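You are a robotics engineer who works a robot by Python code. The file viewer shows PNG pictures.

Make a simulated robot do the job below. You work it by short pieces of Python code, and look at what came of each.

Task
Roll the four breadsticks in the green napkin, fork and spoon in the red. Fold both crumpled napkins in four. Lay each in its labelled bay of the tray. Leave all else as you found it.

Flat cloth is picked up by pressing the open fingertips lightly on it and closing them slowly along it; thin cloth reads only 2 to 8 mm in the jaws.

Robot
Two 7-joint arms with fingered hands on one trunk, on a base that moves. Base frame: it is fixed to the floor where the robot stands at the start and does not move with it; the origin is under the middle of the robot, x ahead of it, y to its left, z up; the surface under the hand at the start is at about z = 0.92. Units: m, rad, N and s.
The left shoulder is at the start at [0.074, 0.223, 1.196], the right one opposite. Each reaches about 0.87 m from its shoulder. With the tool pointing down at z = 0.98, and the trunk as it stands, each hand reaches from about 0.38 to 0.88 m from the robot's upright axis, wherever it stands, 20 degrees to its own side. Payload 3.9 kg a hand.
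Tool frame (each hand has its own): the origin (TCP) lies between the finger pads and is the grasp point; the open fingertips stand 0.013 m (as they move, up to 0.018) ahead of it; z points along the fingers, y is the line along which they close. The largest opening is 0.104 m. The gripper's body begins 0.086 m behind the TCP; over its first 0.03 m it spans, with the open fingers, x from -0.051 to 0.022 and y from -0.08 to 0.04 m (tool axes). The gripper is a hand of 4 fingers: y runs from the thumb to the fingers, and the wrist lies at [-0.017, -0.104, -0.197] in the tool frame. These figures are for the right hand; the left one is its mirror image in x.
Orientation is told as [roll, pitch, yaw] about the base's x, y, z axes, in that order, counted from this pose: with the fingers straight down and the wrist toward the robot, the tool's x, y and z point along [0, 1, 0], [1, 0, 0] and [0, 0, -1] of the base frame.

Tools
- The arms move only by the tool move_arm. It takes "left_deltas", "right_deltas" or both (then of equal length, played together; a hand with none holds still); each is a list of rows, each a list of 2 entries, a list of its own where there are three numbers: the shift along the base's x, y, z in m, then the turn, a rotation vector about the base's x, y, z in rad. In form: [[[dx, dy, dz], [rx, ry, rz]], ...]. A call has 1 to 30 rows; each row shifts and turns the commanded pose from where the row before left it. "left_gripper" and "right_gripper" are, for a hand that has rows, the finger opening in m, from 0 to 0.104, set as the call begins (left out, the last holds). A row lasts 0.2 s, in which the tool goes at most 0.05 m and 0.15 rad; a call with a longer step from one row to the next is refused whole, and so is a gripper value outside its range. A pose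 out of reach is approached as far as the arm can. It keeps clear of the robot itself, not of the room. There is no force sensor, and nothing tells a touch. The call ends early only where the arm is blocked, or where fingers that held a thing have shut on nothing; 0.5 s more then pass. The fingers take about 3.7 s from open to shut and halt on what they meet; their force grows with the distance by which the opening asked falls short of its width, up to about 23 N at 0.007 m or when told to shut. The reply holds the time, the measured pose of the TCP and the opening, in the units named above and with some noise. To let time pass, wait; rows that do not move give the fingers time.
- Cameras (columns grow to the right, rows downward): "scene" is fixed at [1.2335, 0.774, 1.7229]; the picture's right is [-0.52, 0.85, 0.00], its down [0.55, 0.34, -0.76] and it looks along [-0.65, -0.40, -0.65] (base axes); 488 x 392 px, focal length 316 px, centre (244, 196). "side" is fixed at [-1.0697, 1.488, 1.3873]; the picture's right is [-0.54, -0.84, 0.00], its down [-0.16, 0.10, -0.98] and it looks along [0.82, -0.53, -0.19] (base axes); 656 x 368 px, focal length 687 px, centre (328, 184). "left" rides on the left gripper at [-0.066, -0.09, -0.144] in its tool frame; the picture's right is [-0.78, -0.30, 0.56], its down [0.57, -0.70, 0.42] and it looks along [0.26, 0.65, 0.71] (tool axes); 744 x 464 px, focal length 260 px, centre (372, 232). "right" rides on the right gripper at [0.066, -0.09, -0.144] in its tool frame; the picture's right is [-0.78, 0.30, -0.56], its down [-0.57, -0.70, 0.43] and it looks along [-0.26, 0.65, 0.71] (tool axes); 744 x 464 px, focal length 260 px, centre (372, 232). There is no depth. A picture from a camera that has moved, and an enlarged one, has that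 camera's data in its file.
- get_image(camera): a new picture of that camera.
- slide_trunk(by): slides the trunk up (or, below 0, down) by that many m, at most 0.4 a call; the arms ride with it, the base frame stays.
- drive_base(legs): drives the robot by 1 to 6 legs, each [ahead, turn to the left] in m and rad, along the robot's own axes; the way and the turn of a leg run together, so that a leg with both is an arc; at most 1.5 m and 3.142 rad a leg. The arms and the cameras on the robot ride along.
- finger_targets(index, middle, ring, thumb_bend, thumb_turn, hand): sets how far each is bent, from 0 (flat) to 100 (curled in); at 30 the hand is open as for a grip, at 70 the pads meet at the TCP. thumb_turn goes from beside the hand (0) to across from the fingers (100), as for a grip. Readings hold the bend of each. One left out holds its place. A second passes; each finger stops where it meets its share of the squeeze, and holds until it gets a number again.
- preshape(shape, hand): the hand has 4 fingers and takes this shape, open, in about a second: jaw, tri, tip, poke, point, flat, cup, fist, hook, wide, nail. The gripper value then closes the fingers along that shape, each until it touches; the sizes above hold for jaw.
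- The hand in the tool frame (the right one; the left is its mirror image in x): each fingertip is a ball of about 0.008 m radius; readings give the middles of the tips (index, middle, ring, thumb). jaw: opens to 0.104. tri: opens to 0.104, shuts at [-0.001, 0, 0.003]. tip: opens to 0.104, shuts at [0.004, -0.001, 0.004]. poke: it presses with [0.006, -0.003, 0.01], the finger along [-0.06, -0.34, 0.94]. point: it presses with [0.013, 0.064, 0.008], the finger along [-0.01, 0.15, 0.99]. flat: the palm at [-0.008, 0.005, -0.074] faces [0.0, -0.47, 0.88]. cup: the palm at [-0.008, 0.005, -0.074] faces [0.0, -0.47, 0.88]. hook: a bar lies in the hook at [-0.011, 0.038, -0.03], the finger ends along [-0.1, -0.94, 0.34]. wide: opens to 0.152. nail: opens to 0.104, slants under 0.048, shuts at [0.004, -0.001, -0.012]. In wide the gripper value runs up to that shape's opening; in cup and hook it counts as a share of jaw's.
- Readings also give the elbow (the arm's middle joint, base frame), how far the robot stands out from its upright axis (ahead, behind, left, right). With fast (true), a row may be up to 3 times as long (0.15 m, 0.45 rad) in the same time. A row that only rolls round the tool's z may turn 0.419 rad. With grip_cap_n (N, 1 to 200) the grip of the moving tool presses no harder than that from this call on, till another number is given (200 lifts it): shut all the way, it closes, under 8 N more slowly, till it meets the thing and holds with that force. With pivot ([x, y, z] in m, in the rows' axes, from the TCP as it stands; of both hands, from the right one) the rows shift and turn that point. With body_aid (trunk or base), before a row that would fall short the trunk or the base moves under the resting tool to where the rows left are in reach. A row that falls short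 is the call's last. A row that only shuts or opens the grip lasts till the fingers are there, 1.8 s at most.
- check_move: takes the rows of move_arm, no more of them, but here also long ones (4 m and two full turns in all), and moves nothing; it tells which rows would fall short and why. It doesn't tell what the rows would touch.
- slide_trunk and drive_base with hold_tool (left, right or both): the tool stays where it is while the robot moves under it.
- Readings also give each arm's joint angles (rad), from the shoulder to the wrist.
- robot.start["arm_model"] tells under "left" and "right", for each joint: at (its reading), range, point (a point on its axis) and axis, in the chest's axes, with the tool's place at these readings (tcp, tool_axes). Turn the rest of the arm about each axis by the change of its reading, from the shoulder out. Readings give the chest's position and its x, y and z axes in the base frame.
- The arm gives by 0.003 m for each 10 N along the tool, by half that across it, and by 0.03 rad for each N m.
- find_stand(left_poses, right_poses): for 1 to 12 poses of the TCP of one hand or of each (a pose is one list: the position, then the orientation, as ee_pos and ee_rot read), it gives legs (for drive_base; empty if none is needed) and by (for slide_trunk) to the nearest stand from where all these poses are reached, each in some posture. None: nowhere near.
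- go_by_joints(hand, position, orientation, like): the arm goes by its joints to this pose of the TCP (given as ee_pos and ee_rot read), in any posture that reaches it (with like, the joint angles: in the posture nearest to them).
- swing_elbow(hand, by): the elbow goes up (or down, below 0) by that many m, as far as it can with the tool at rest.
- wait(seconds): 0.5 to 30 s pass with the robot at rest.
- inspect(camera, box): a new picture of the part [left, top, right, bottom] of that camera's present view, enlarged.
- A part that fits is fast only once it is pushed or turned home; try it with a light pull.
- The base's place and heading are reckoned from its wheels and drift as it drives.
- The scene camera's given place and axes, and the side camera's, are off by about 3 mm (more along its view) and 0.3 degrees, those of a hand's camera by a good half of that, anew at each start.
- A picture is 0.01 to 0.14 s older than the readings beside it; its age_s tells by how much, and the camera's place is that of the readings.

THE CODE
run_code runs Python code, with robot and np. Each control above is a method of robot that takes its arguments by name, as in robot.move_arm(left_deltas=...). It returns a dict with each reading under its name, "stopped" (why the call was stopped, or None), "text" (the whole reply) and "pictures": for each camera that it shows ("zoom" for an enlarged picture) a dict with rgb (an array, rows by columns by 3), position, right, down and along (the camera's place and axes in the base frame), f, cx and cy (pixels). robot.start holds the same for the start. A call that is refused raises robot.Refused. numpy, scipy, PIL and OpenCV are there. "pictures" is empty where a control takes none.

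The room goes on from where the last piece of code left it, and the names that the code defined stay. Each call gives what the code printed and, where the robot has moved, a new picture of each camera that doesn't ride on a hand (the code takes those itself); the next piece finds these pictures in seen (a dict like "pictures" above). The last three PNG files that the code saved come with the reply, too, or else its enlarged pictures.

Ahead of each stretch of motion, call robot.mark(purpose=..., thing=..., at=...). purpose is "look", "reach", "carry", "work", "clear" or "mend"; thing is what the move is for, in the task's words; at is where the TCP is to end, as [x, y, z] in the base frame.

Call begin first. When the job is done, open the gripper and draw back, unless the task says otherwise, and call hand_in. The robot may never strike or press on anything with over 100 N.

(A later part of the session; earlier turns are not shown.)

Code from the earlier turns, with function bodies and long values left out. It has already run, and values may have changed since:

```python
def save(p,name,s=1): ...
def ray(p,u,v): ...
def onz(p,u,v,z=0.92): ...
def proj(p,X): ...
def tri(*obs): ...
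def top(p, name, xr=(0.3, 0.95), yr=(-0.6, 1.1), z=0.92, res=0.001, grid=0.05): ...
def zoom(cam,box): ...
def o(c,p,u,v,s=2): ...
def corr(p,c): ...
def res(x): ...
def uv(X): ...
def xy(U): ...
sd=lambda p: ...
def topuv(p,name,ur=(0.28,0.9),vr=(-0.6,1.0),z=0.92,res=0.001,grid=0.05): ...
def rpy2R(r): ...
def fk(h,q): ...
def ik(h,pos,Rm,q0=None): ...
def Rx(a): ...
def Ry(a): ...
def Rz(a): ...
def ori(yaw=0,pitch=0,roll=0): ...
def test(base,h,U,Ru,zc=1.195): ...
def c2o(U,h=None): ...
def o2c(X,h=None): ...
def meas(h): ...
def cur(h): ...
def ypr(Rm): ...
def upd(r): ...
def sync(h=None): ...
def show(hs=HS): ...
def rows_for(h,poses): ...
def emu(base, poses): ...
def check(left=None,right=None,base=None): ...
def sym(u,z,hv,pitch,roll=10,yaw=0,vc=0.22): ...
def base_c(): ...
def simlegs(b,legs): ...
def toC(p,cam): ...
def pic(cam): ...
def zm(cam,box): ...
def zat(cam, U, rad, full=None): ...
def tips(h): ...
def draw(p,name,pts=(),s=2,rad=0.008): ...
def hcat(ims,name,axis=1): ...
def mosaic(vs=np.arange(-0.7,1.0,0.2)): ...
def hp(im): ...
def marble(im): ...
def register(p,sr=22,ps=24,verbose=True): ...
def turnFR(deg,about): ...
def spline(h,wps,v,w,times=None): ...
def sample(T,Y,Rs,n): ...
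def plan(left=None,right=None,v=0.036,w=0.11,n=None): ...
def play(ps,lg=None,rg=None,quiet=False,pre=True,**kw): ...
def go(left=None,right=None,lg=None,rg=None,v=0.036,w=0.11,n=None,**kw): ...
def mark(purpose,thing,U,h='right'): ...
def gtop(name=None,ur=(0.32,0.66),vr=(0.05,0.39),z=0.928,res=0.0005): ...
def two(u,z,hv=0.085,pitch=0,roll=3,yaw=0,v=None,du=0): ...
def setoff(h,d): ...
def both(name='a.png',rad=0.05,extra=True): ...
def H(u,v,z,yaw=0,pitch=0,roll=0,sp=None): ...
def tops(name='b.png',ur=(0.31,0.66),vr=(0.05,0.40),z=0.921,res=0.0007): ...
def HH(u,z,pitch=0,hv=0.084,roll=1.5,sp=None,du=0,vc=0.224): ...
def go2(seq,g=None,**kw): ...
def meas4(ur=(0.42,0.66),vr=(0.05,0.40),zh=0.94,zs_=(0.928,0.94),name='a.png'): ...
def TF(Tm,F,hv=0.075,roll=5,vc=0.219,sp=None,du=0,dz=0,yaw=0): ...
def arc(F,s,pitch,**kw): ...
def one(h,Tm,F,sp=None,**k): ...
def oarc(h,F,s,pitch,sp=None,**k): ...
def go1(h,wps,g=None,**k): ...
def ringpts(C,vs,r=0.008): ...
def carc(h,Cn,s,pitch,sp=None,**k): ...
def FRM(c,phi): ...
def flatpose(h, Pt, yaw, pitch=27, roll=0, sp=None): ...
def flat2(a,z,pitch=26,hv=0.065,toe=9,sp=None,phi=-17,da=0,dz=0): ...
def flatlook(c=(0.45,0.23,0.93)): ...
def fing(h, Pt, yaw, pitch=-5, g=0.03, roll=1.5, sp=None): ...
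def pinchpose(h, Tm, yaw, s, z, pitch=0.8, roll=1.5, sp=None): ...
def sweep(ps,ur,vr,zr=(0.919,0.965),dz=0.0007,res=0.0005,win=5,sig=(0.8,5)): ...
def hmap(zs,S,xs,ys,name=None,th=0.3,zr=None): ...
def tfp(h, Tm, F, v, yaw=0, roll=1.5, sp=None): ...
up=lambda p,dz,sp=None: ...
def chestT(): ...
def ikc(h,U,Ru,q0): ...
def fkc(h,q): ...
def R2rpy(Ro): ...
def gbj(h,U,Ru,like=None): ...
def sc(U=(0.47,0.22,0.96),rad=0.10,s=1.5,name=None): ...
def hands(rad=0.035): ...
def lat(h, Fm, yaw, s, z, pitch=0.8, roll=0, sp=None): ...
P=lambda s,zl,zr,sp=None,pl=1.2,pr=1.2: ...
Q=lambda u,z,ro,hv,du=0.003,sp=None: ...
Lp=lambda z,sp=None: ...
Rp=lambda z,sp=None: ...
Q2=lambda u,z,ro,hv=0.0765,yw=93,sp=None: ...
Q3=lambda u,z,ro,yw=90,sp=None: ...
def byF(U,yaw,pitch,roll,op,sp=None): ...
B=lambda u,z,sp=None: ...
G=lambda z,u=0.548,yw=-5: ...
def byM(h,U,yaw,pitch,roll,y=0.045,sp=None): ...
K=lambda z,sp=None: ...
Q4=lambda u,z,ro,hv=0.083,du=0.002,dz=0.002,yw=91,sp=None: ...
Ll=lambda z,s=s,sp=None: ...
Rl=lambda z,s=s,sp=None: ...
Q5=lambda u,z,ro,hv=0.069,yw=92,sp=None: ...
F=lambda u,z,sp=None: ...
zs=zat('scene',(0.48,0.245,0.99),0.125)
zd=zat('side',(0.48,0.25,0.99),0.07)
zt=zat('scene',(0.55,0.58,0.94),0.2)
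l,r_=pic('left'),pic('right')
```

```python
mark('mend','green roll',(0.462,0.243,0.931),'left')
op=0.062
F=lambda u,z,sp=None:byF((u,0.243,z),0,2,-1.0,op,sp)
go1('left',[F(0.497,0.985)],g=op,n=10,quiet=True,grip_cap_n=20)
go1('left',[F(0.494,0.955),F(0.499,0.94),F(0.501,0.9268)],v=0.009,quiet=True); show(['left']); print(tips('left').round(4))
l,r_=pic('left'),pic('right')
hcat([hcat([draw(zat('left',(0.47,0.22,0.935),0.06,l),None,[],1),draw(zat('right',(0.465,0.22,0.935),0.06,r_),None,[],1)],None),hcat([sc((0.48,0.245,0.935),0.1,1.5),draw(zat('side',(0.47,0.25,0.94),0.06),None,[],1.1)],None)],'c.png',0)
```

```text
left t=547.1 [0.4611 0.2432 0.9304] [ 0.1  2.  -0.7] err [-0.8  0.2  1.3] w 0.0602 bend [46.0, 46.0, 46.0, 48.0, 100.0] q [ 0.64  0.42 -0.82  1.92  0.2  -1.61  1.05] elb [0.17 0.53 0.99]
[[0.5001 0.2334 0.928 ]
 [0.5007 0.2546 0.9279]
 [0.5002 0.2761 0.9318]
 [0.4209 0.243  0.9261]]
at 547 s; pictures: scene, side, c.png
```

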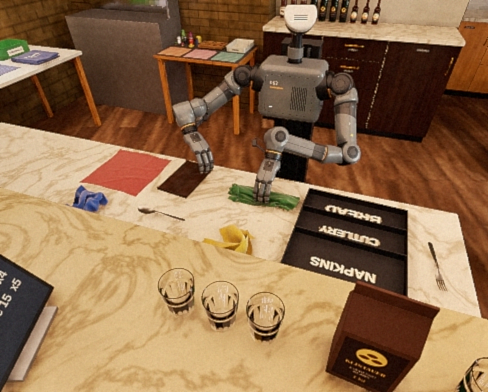

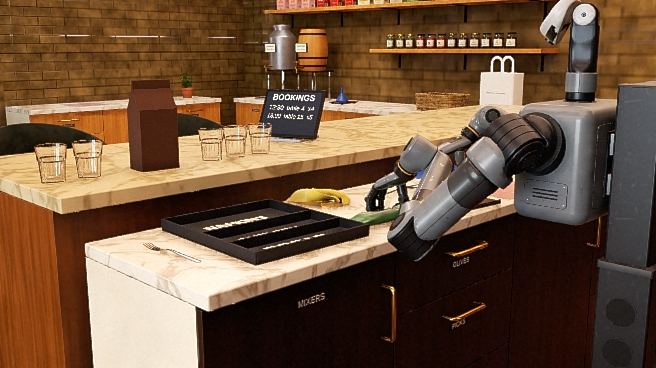

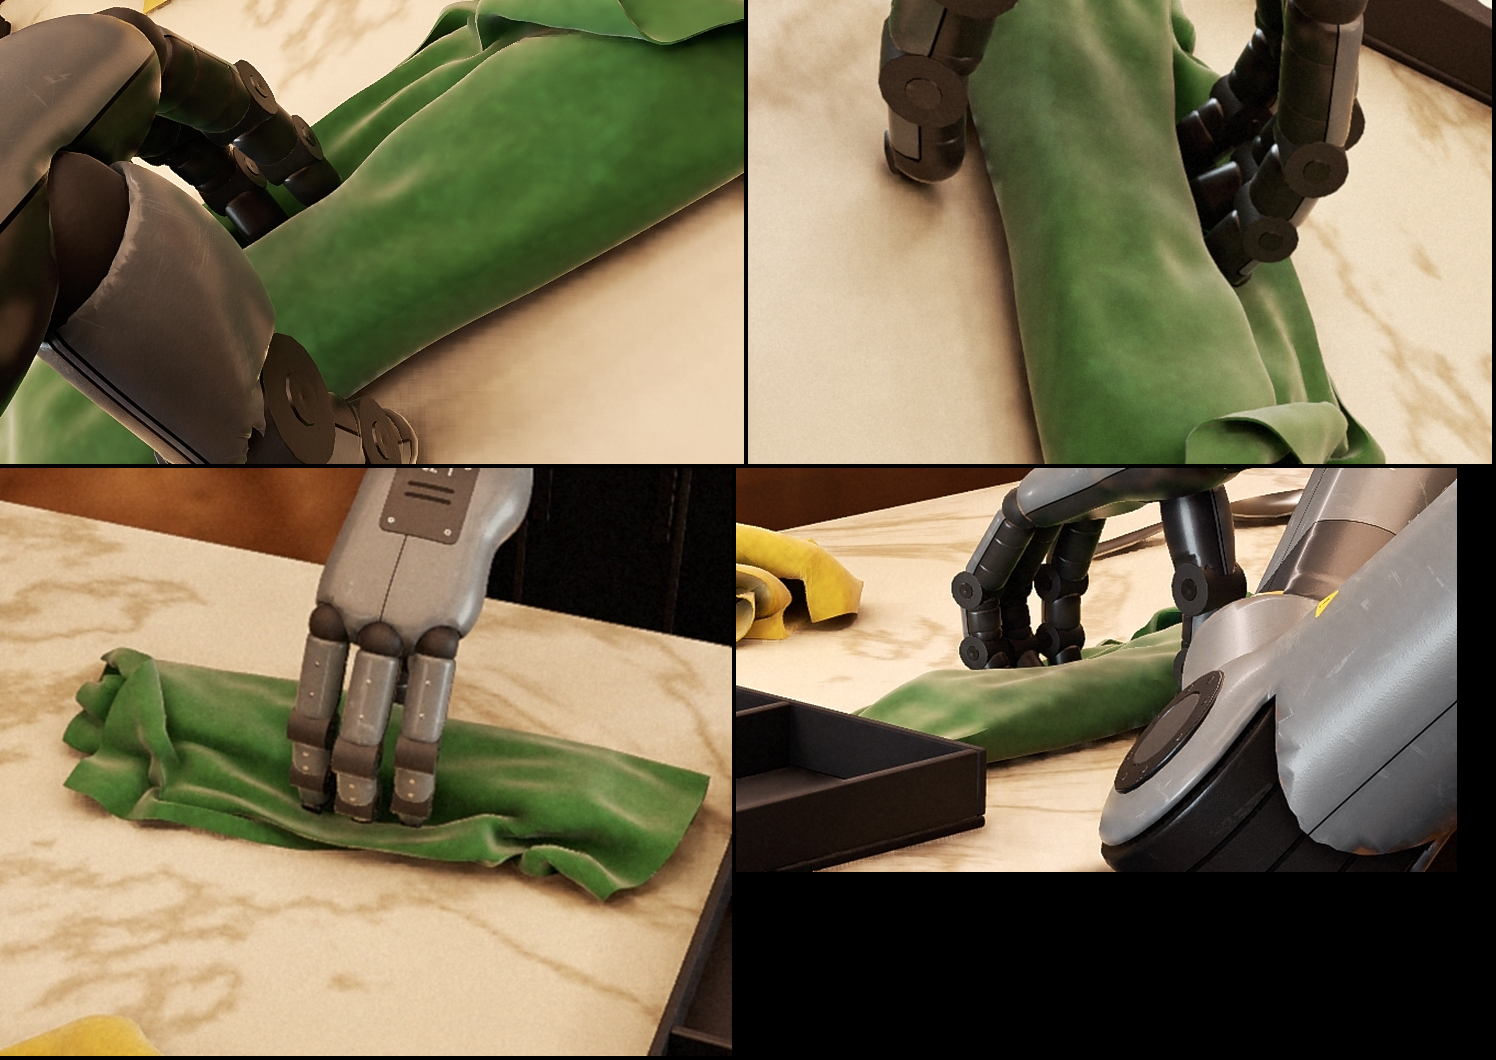

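```python
p=cur('left')
go1('left',[p],g=0.0,n=13,grip_cap_n=12,quiet=True); show(['left']); print(tips('left').round(4))
l,r_=pic('left'),pic('right')
hcat([hcat([draw(zat('left',(0.465,0.22,0.94),0.06,l),None,[],1),draw(zat('right',(0.465,0.22,0.935),0.06,r_),None,[],1)],None),hcat([sc((0.47,0.245,0.935),0.1,1.5),draw(zat('side',(0.47,0.25,0.94),0.06),None,[],1.1)],None)],'c.png',0)
```

```text
left t=552.2 [0.4613 0.243  0.9306] [-0.   2.1 -0.7] err [-0.6 -0.1  1.5] w 0.0203 bend [66.0, 67.0, 70.0, 58.0, 100.0] q [ 0.64  0.42 -0.82  1.92  0.2  -1.6   1.05] elb [0.17 0.53 0.99]
[[0.4729 0.2346 0.9258]
 [0.4715 0.254  0.9258]
 [0.4694 0.2729 0.9292]
 [0.4236 0.2426 0.9259]]
at 553 s; pictures: scene, side, c.png
```

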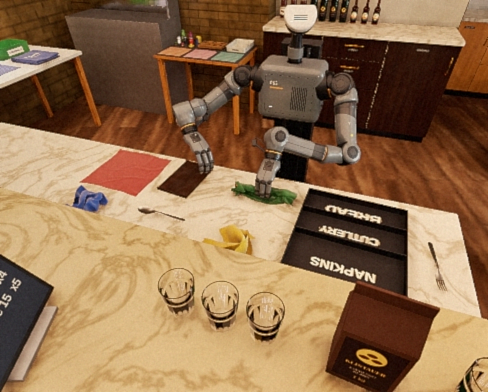

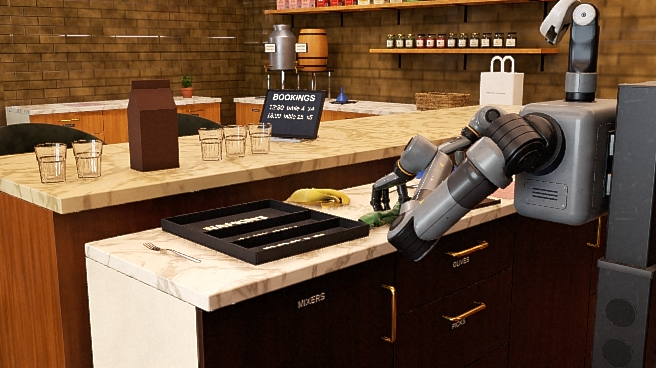

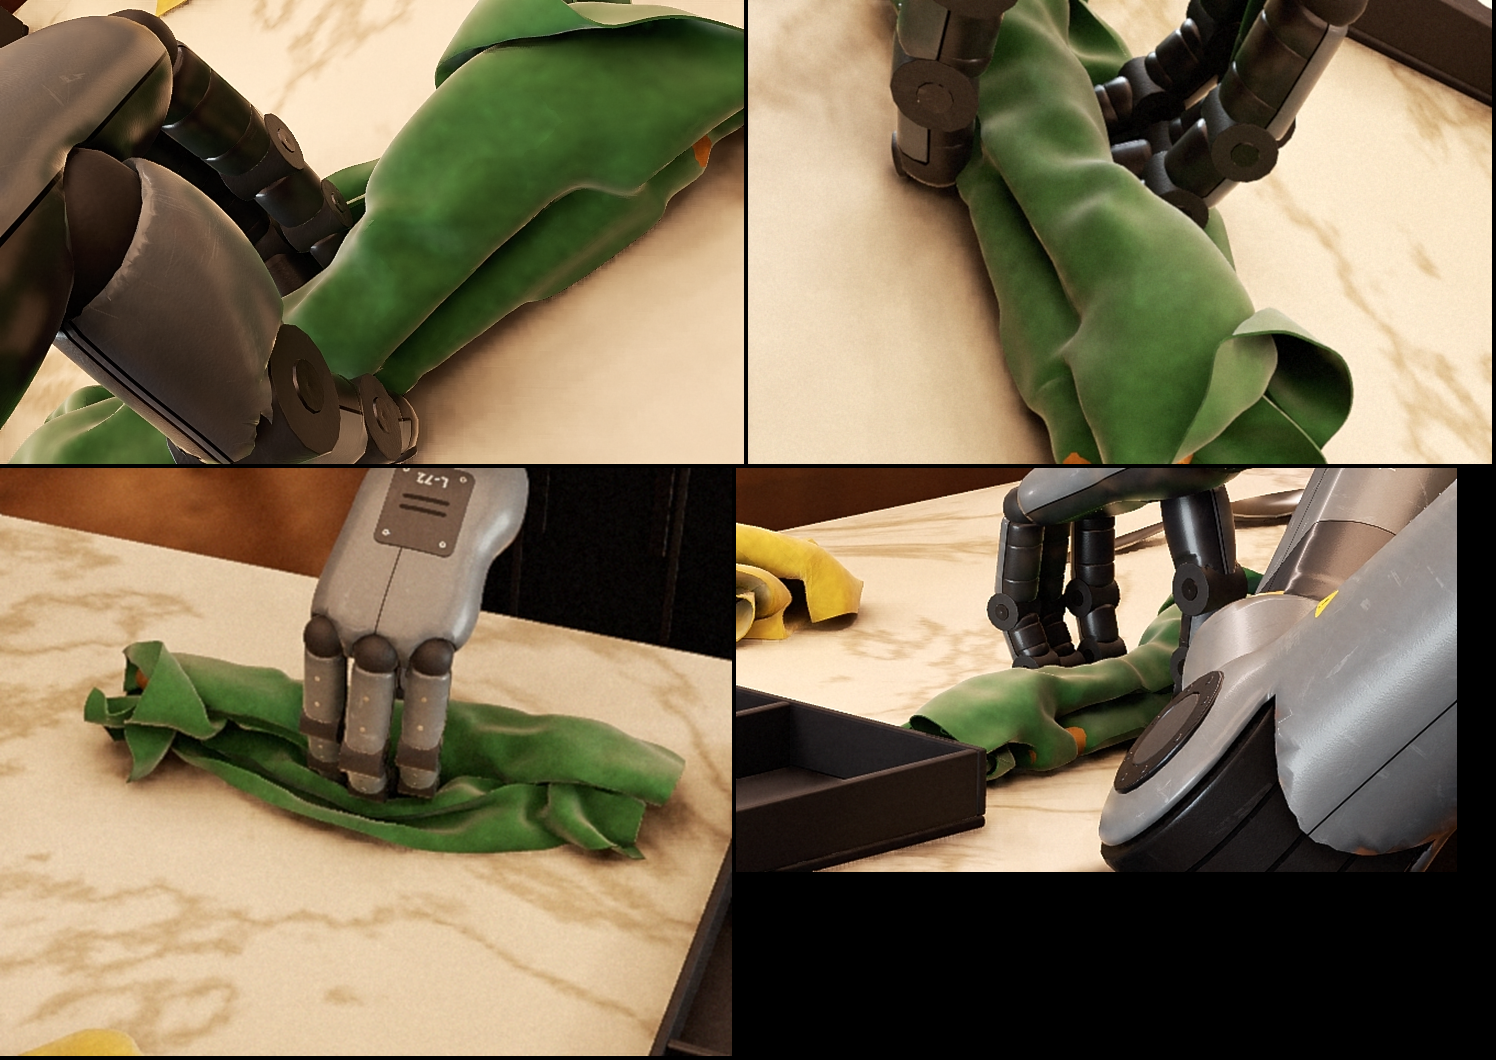

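```python
l,r_=pic('left'),pic('right'); show(['left']); print(tips('left').round(4))
hcat([hcat([draw(zat('left',(0.445,0.15,0.935),0.04,l),None,[],1),draw(zat('right',(0.45,0.15,0.935),0.04,r_),None,[],1)],None),hcat([sc((0.46,0.16,0.935),0.06,1.5),draw(zat('side',(0.44,0.32,0.935),0.04),None,[],1.1)],None)],'c.png',0)
meas4((0.40,0.54),(0.06,0.42),0.932,(0.921,0.935),'a.png')
```

```text
left t=552.2 [0.4613 0.243  0.9306] [-0.   2.1 -0.7] err [-0.6 -0.1  1.5] w 0.0203 bend [66.0, 67.0, 70.0, 58.0, 100.0] q [ 0.64  0.42 -0.82  1.92  0.2  -1.6   1.05] elb [0.17 0.53 0.99]
[[0.4729 0.2346 0.9258]
 [0.4715 0.254  0.9258]
 [0.4694 0.2729 0.9292]
 [0.4236 0.2426 0.9259]]
at 557 s; pictures: c.png, a.png
```

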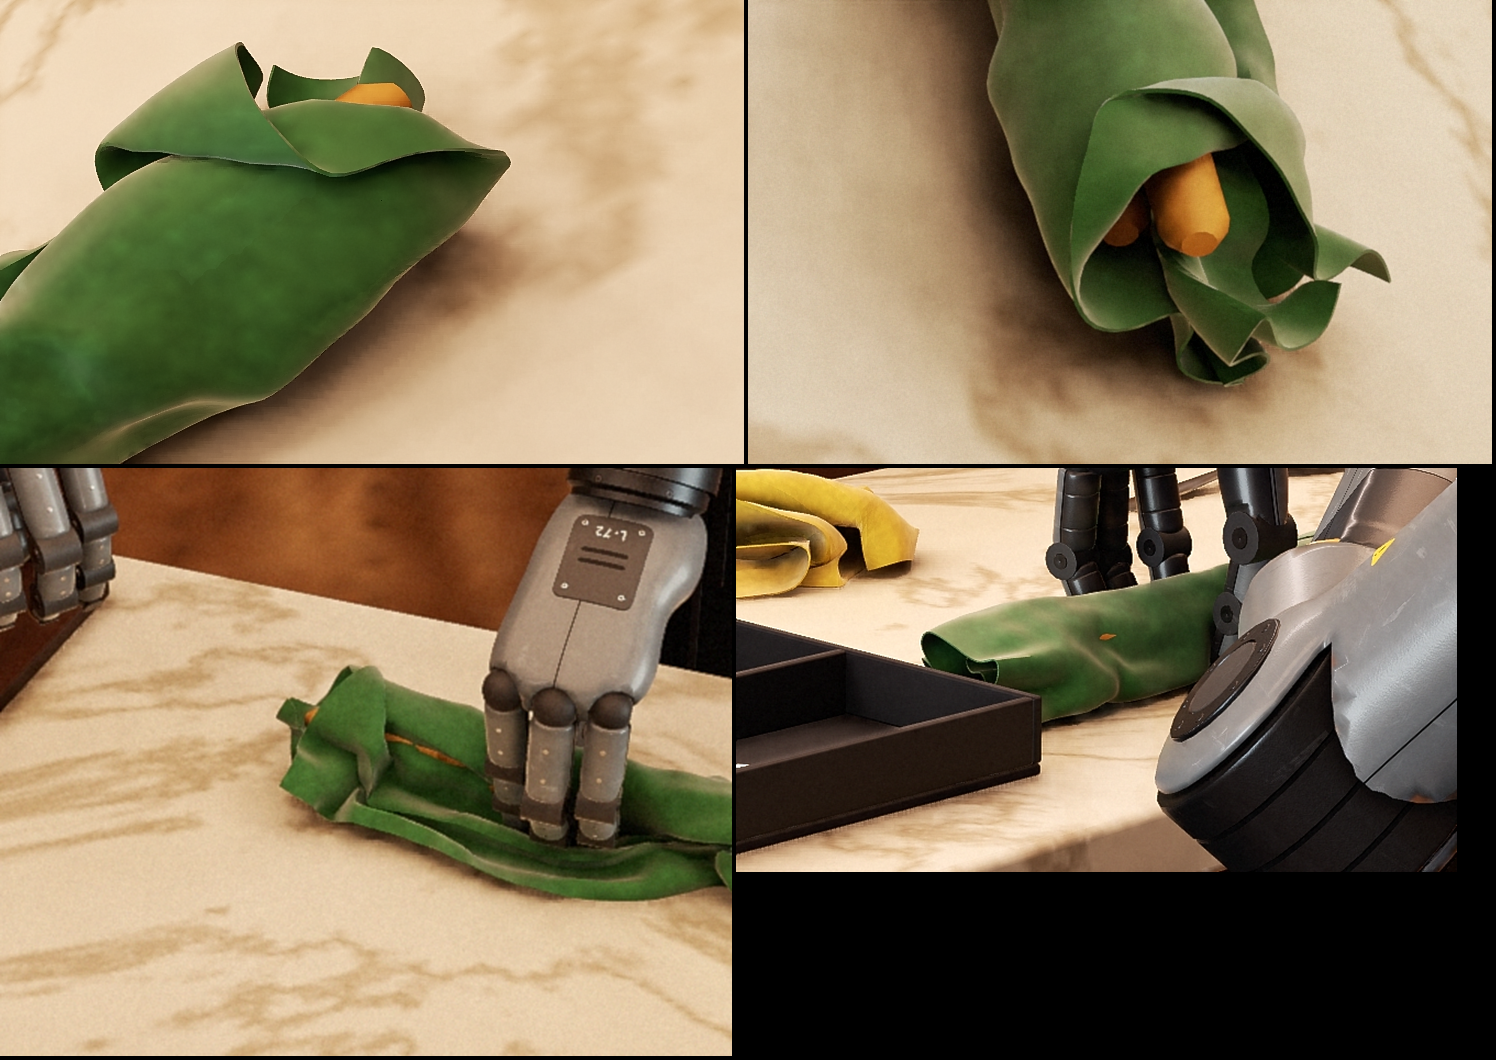

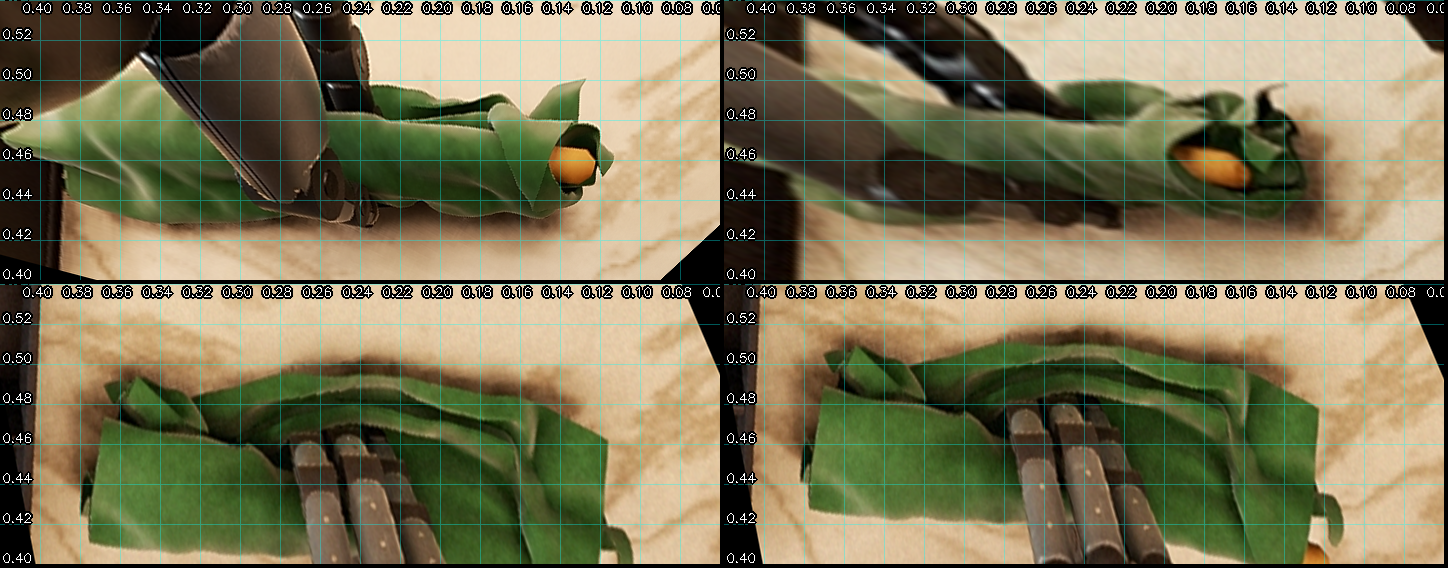

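```python
p=cur('left')
go1('left',[up(p,0.008)],v=0.004,quiet=True,grip_cap_n=6); show(['left']); print(tips('left').round(4))
l,r_=pic('left'),pic('right')
hcat([hcat([draw(zat('left',(0.455,0.18,0.95),0.06,l),None,[],1),draw(zat('right',(0.45,0.18,0.945),0.055,r_),None,[],1)],None),hcat([sc((0.46,0.24,0.945),0.1,1.5),draw(zat('side',(0.45,0.28,0.945),0.05),None,[],1.1)],None)],'c.png',0)
```

```text
left t=561.3 [0.4612 0.2424 0.9361] [-0.   2.  -0.7] err [-0.7 -0.7 -1. ] w 0.0029 bend [70.0, 71.0, 71.0, 60.0, 100.0] q [ 0.65  0.42 -0.82  1.93  0.2  -1.62  1.05] elb [0.17 0.53 0.99]
[[0.4642 0.2358 0.9325]
 [0.4615 0.2526 0.9322]
 [0.4665 0.2727 0.9364]
 [0.4374 0.2436 0.9329]]
at 562 s; pictures: scene, side, c.png
```

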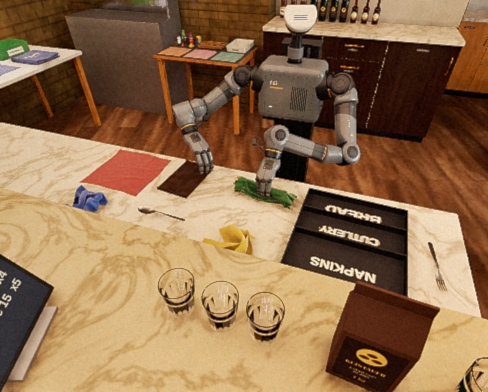

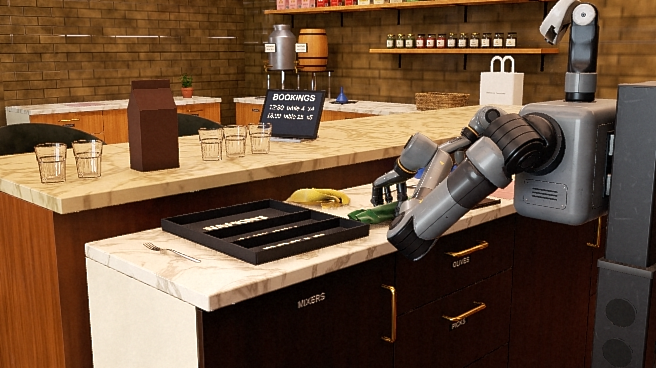

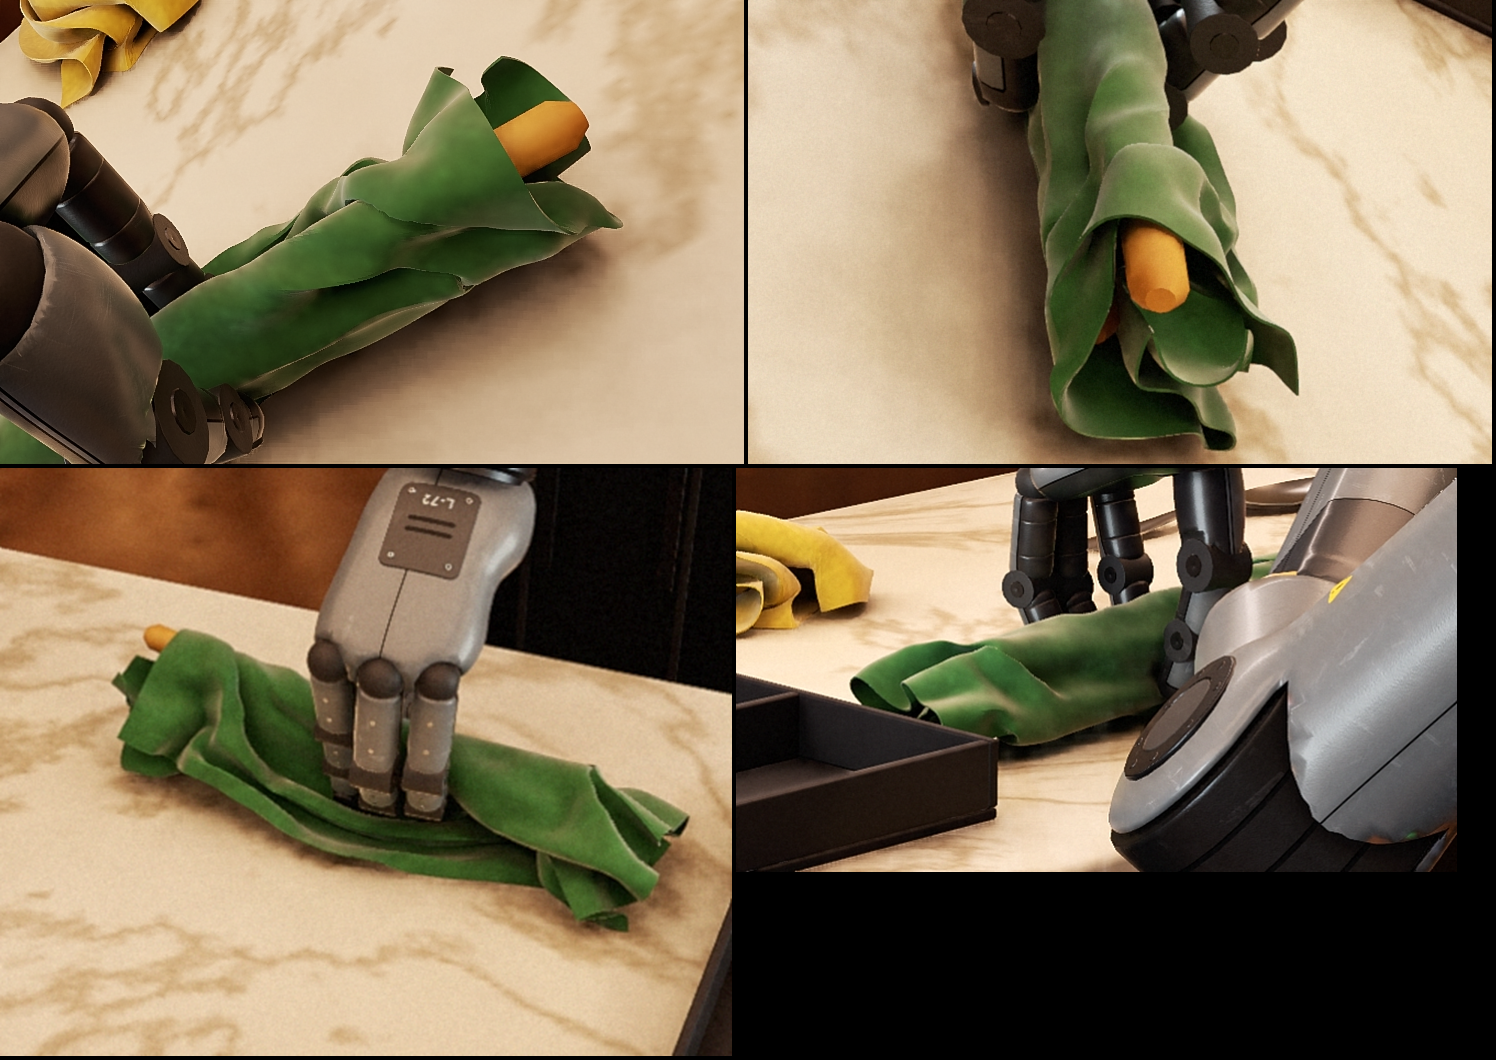

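```python
l,r_=pic('left'),pic('right')
hcat([hcat([draw(zat('left',(0.455,0.18,0.95),0.06,l),None,[],1),draw(zat('right',(0.45,0.18,0.945),0.055,r_),None,[],1)],None),hcat([sc((0.46,0.24,0.945),0.1,1.5),draw(zat('side',(0.45,0.28,0.945),0.05),None,[],1.1)],None)],'c.png',0)
```

```text
at 565 s; pictures: c.png
```

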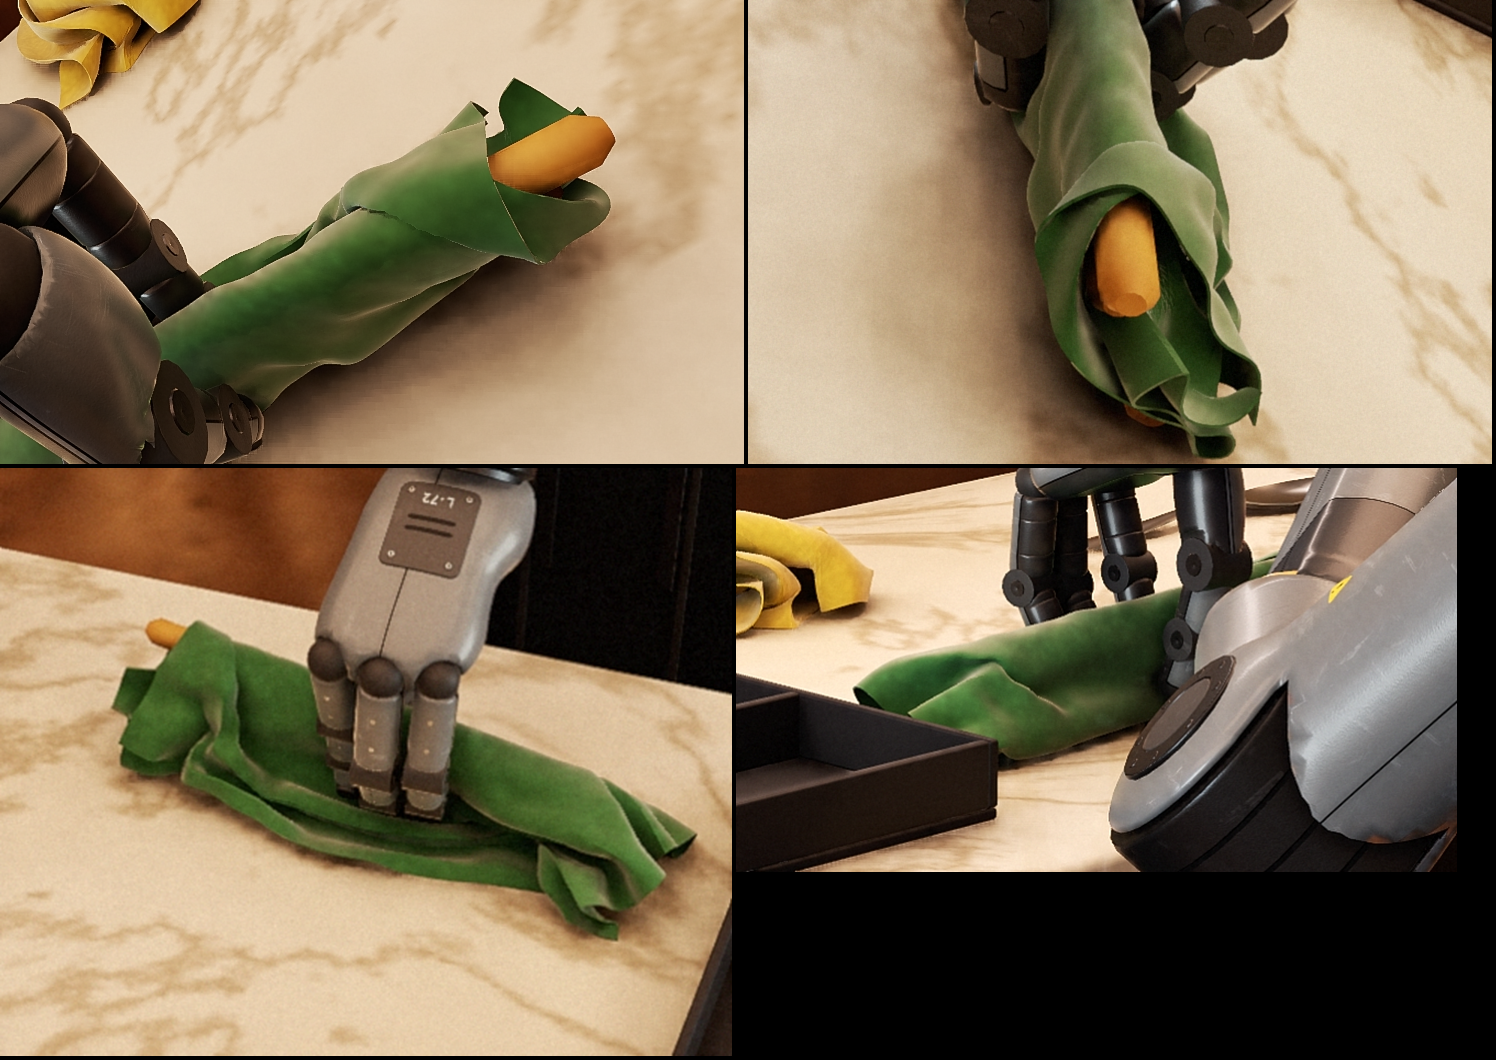

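```python
p=cur('left')
go1('left',[p],g=0.055,n=9,quiet=True,grip_cap_n=20)
go1('left',[up(p,0.06)],v=0.02,quiet=True); show(['left'])
l,r_=pic('left'),pic('right')
hcat([hcat([draw(zat('left',(0.455,0.18,0.935),0.07,l),None,[],1),draw(zat('right',(0.45,0.18,0.935),0.055,r_),None,[],1)],None),hcat([sc((0.46,0.24,0.935),0.1,1.5),draw(zat('side',(0.45,0.28,0.94),0.05),None,[],1.1)],None)],'c.png',0)
```

```text
left t=571.9 [0.461  0.2431 0.9967] [ 0.1  2.1 -0.7] err [-0.9  0.  -0.4] w 0.0536 bend [49.0, 49.0, 49.0, 49.0, 100.0] q [ 0.74  0.39 -0.74  1.97  0.27 -1.76  1.01] elb [0.19 0.52 1.01]
at 572 s; pictures: scene, side, c.png
```

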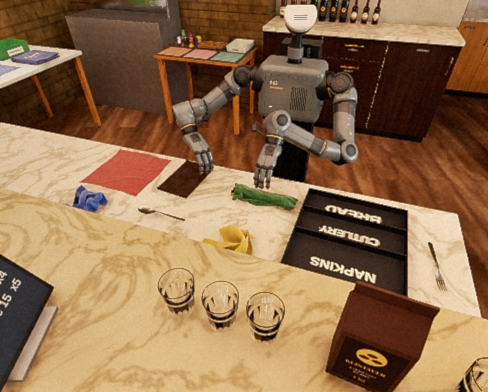

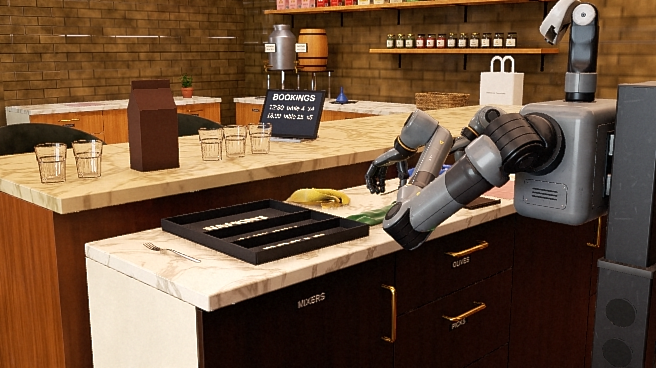

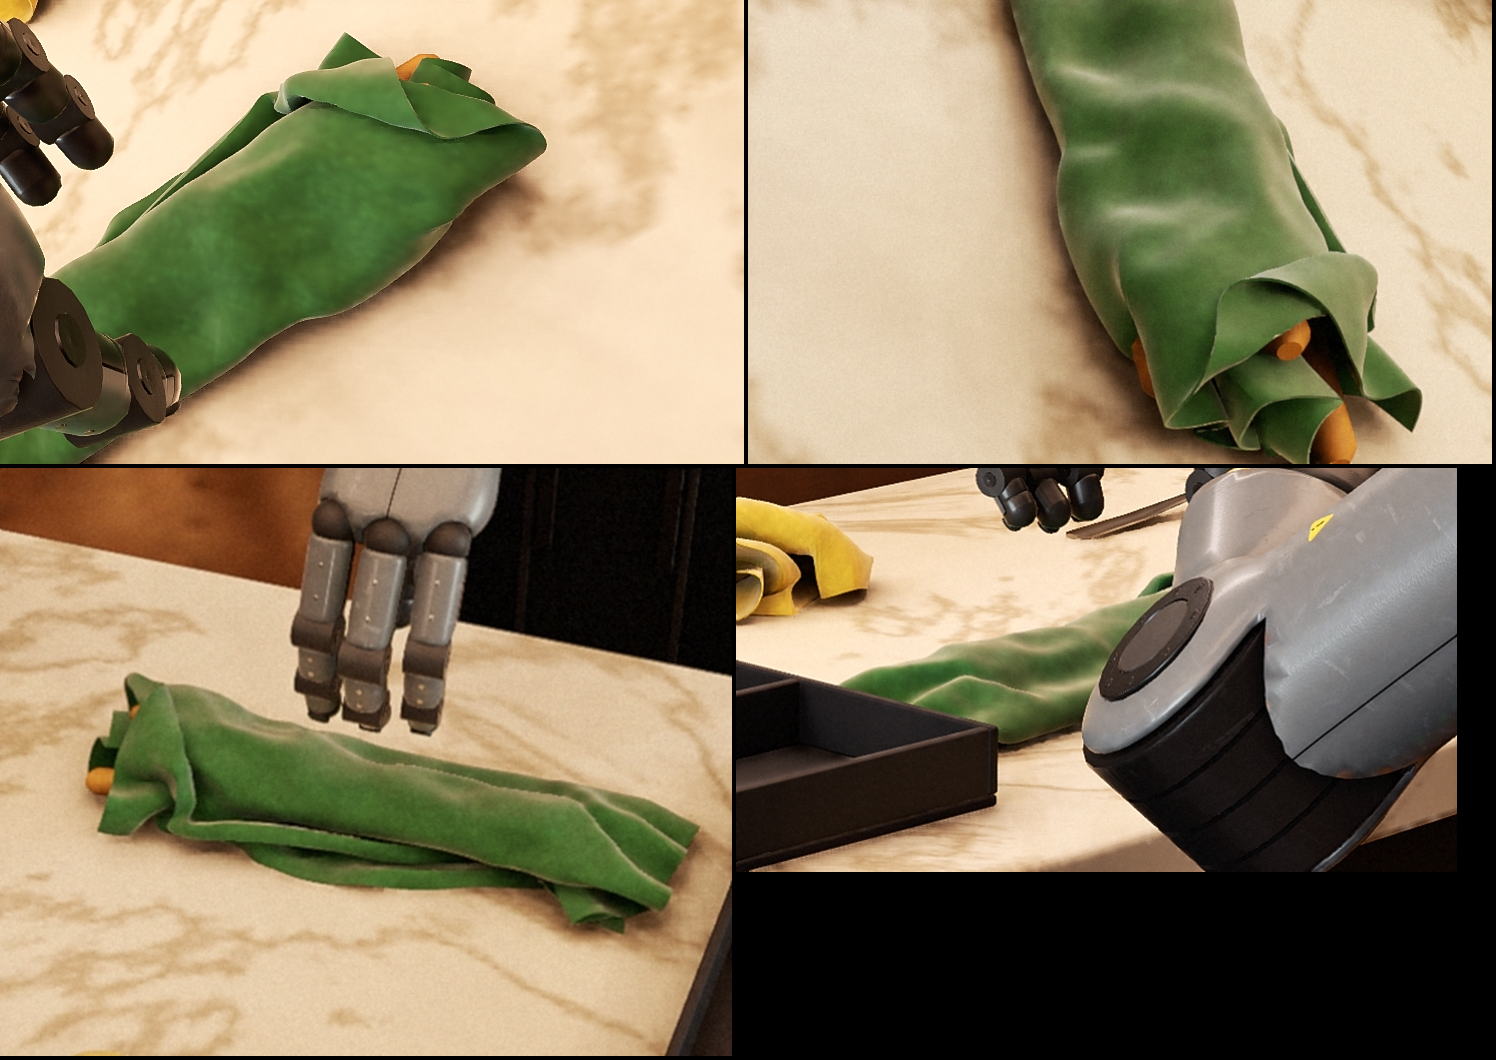

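```python
l,r_=pic('left'),pic('right')
hcat([hcat([draw(zat('left',(0.455,0.18,0.935),0.07,l),None,[],1),draw(zat('right',(0.46,0.15,0.93),0.05,r_),None,[],1)],None),hcat([sc((0.46,0.24,0.935),0.1,1.5),draw(zat('side',(0.45,0.28,0.94),0.05),None,[],1.1)],None)],'c.png',0)
meas4((0.40,0.54),(0.06,0.42),0.93,(0.921,0.935),'a.png')
```

```text
at 573 s; pictures: c.png, a.png
```

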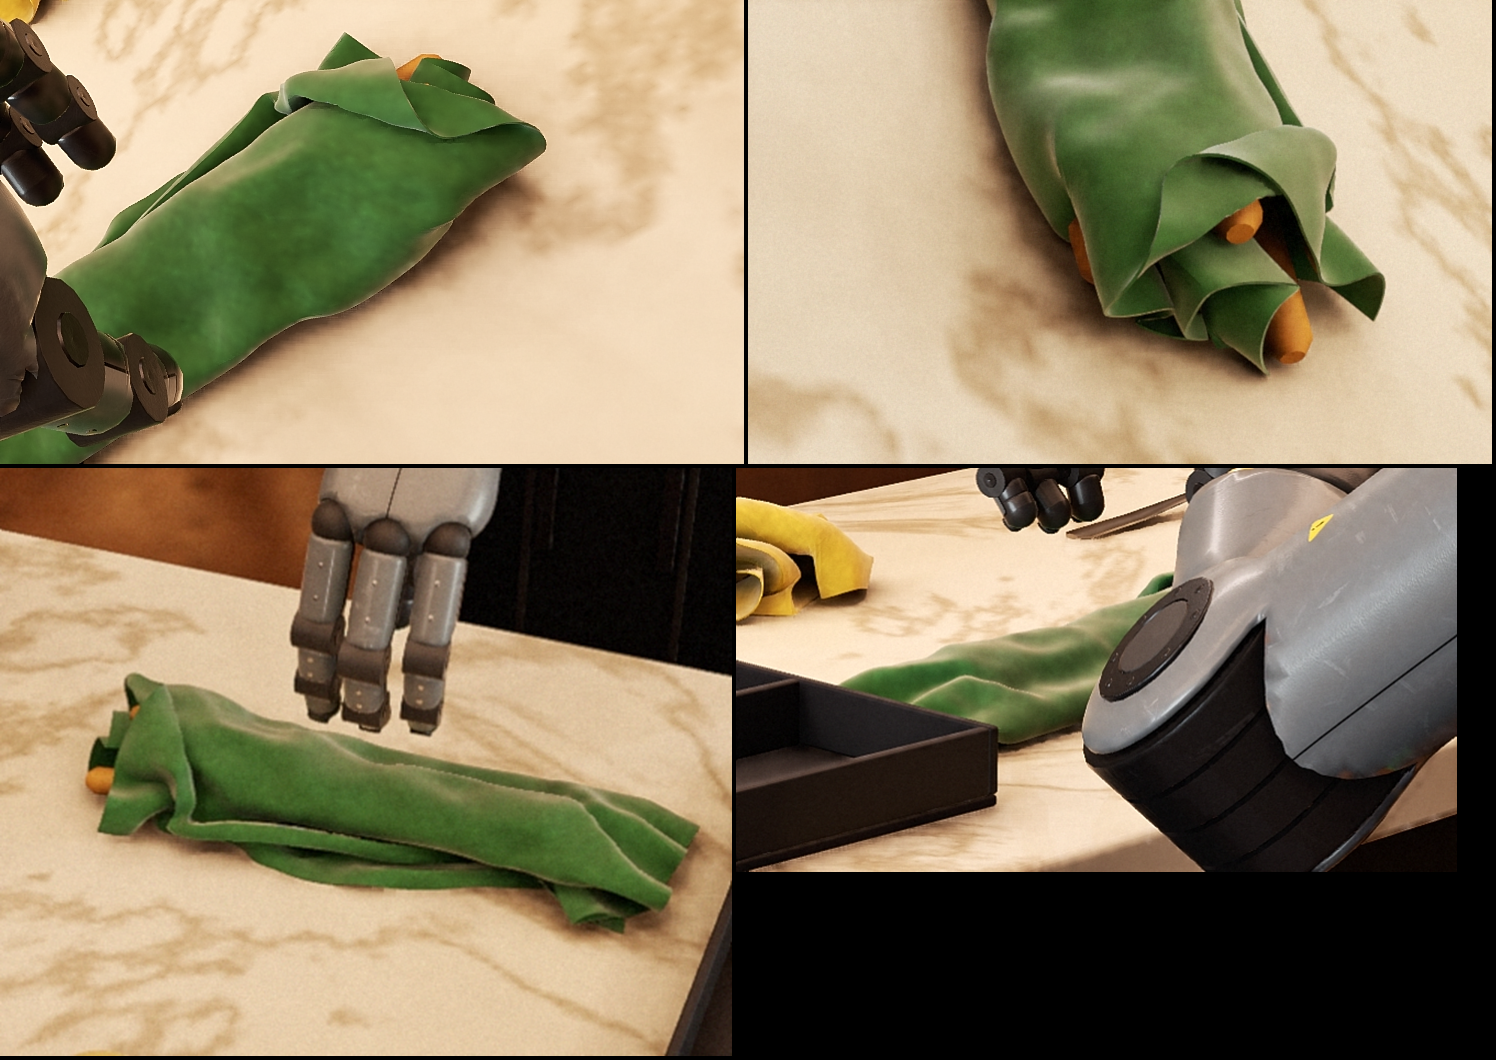

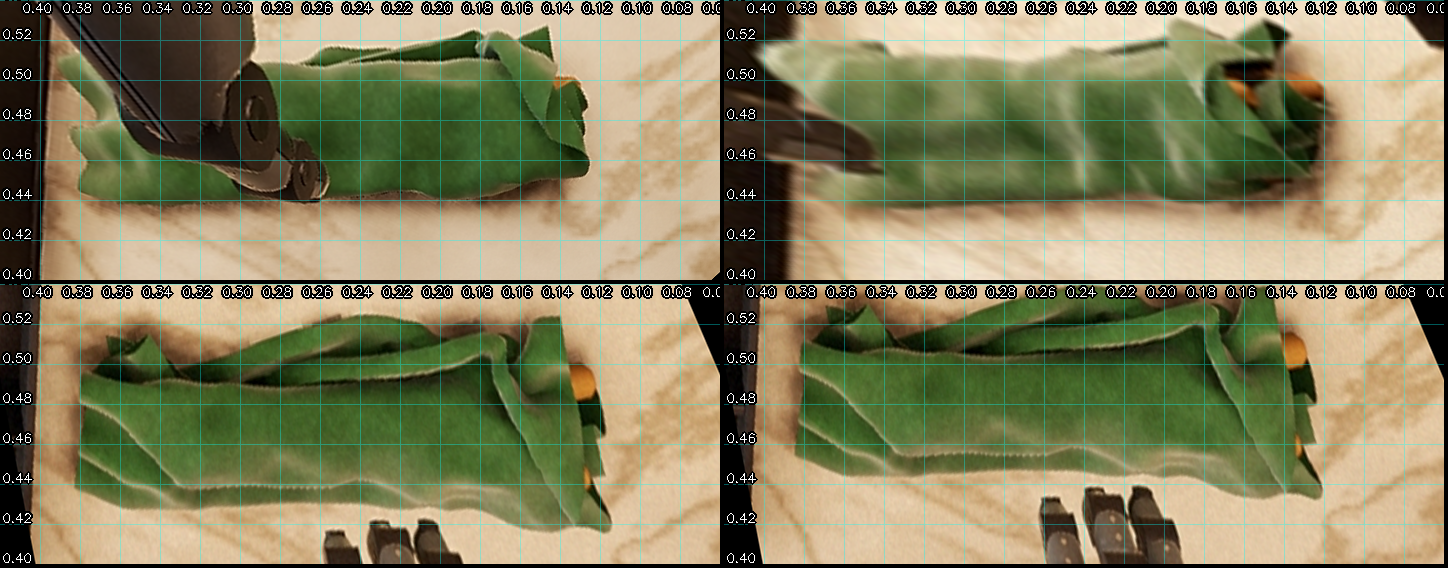

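```python
mark('mend','green napkin',(0.50,0.16,0.95))
go([H(0.45,0.30,1.015,-30,1,0),H(0.47,0.37,1.02,-70,1,5)],[H(0.47,0.07,1.015,70,3,0),H(0.50,0.155,0.99,85,1,-4)],lg=0.035,rg=0.028,quiet=True); show()
meas4((0.40,0.56),(0.06,0.42),0.945,(0.921,0.945),'a.png')
l,r_=pic('left'),pic('right')
hcat([hcat([draw(zat('left',(0.47,0.34,0.935),0.05,l),None,[],1),draw(zat('right',(0.48,0.15,0.94),0.045,r_),None,[],1)],None),hcat([sc((0.48,0.32,0.935),0.06,1.5),draw(zat('side',(0.46,0.3,0.94),0.05),None,[],1.1)],None)],'c.png',0)
```

```text
left t=576.1 [0.4698 0.3701 1.0195] [-70.2   1.2   5.1] err [-0.2  0.1 -0.5] w 0.0348 bend [56.0, 57.0, 56.0, 56.0, 100.0] q [ 0.66  0.75 -0.29  1.92  1.3  -1.52 -0.43] elb [0.16 0.62 1.05]
right t=576.1 [0.5    0.1543 0.9895] [85.   0.8 -4.1] err [ 0.  -0.7 -0.5] w 0.0277 bend [59.0, 60.0, 59.0, 59.0, 100.0] q [ 0.85  0.6  -0.47  1.65  1.36 -1.49 -0.66] elb [ 0.21 -0.11  1.07]
at 576 s; pictures: scene, side, a.png, c.png
```

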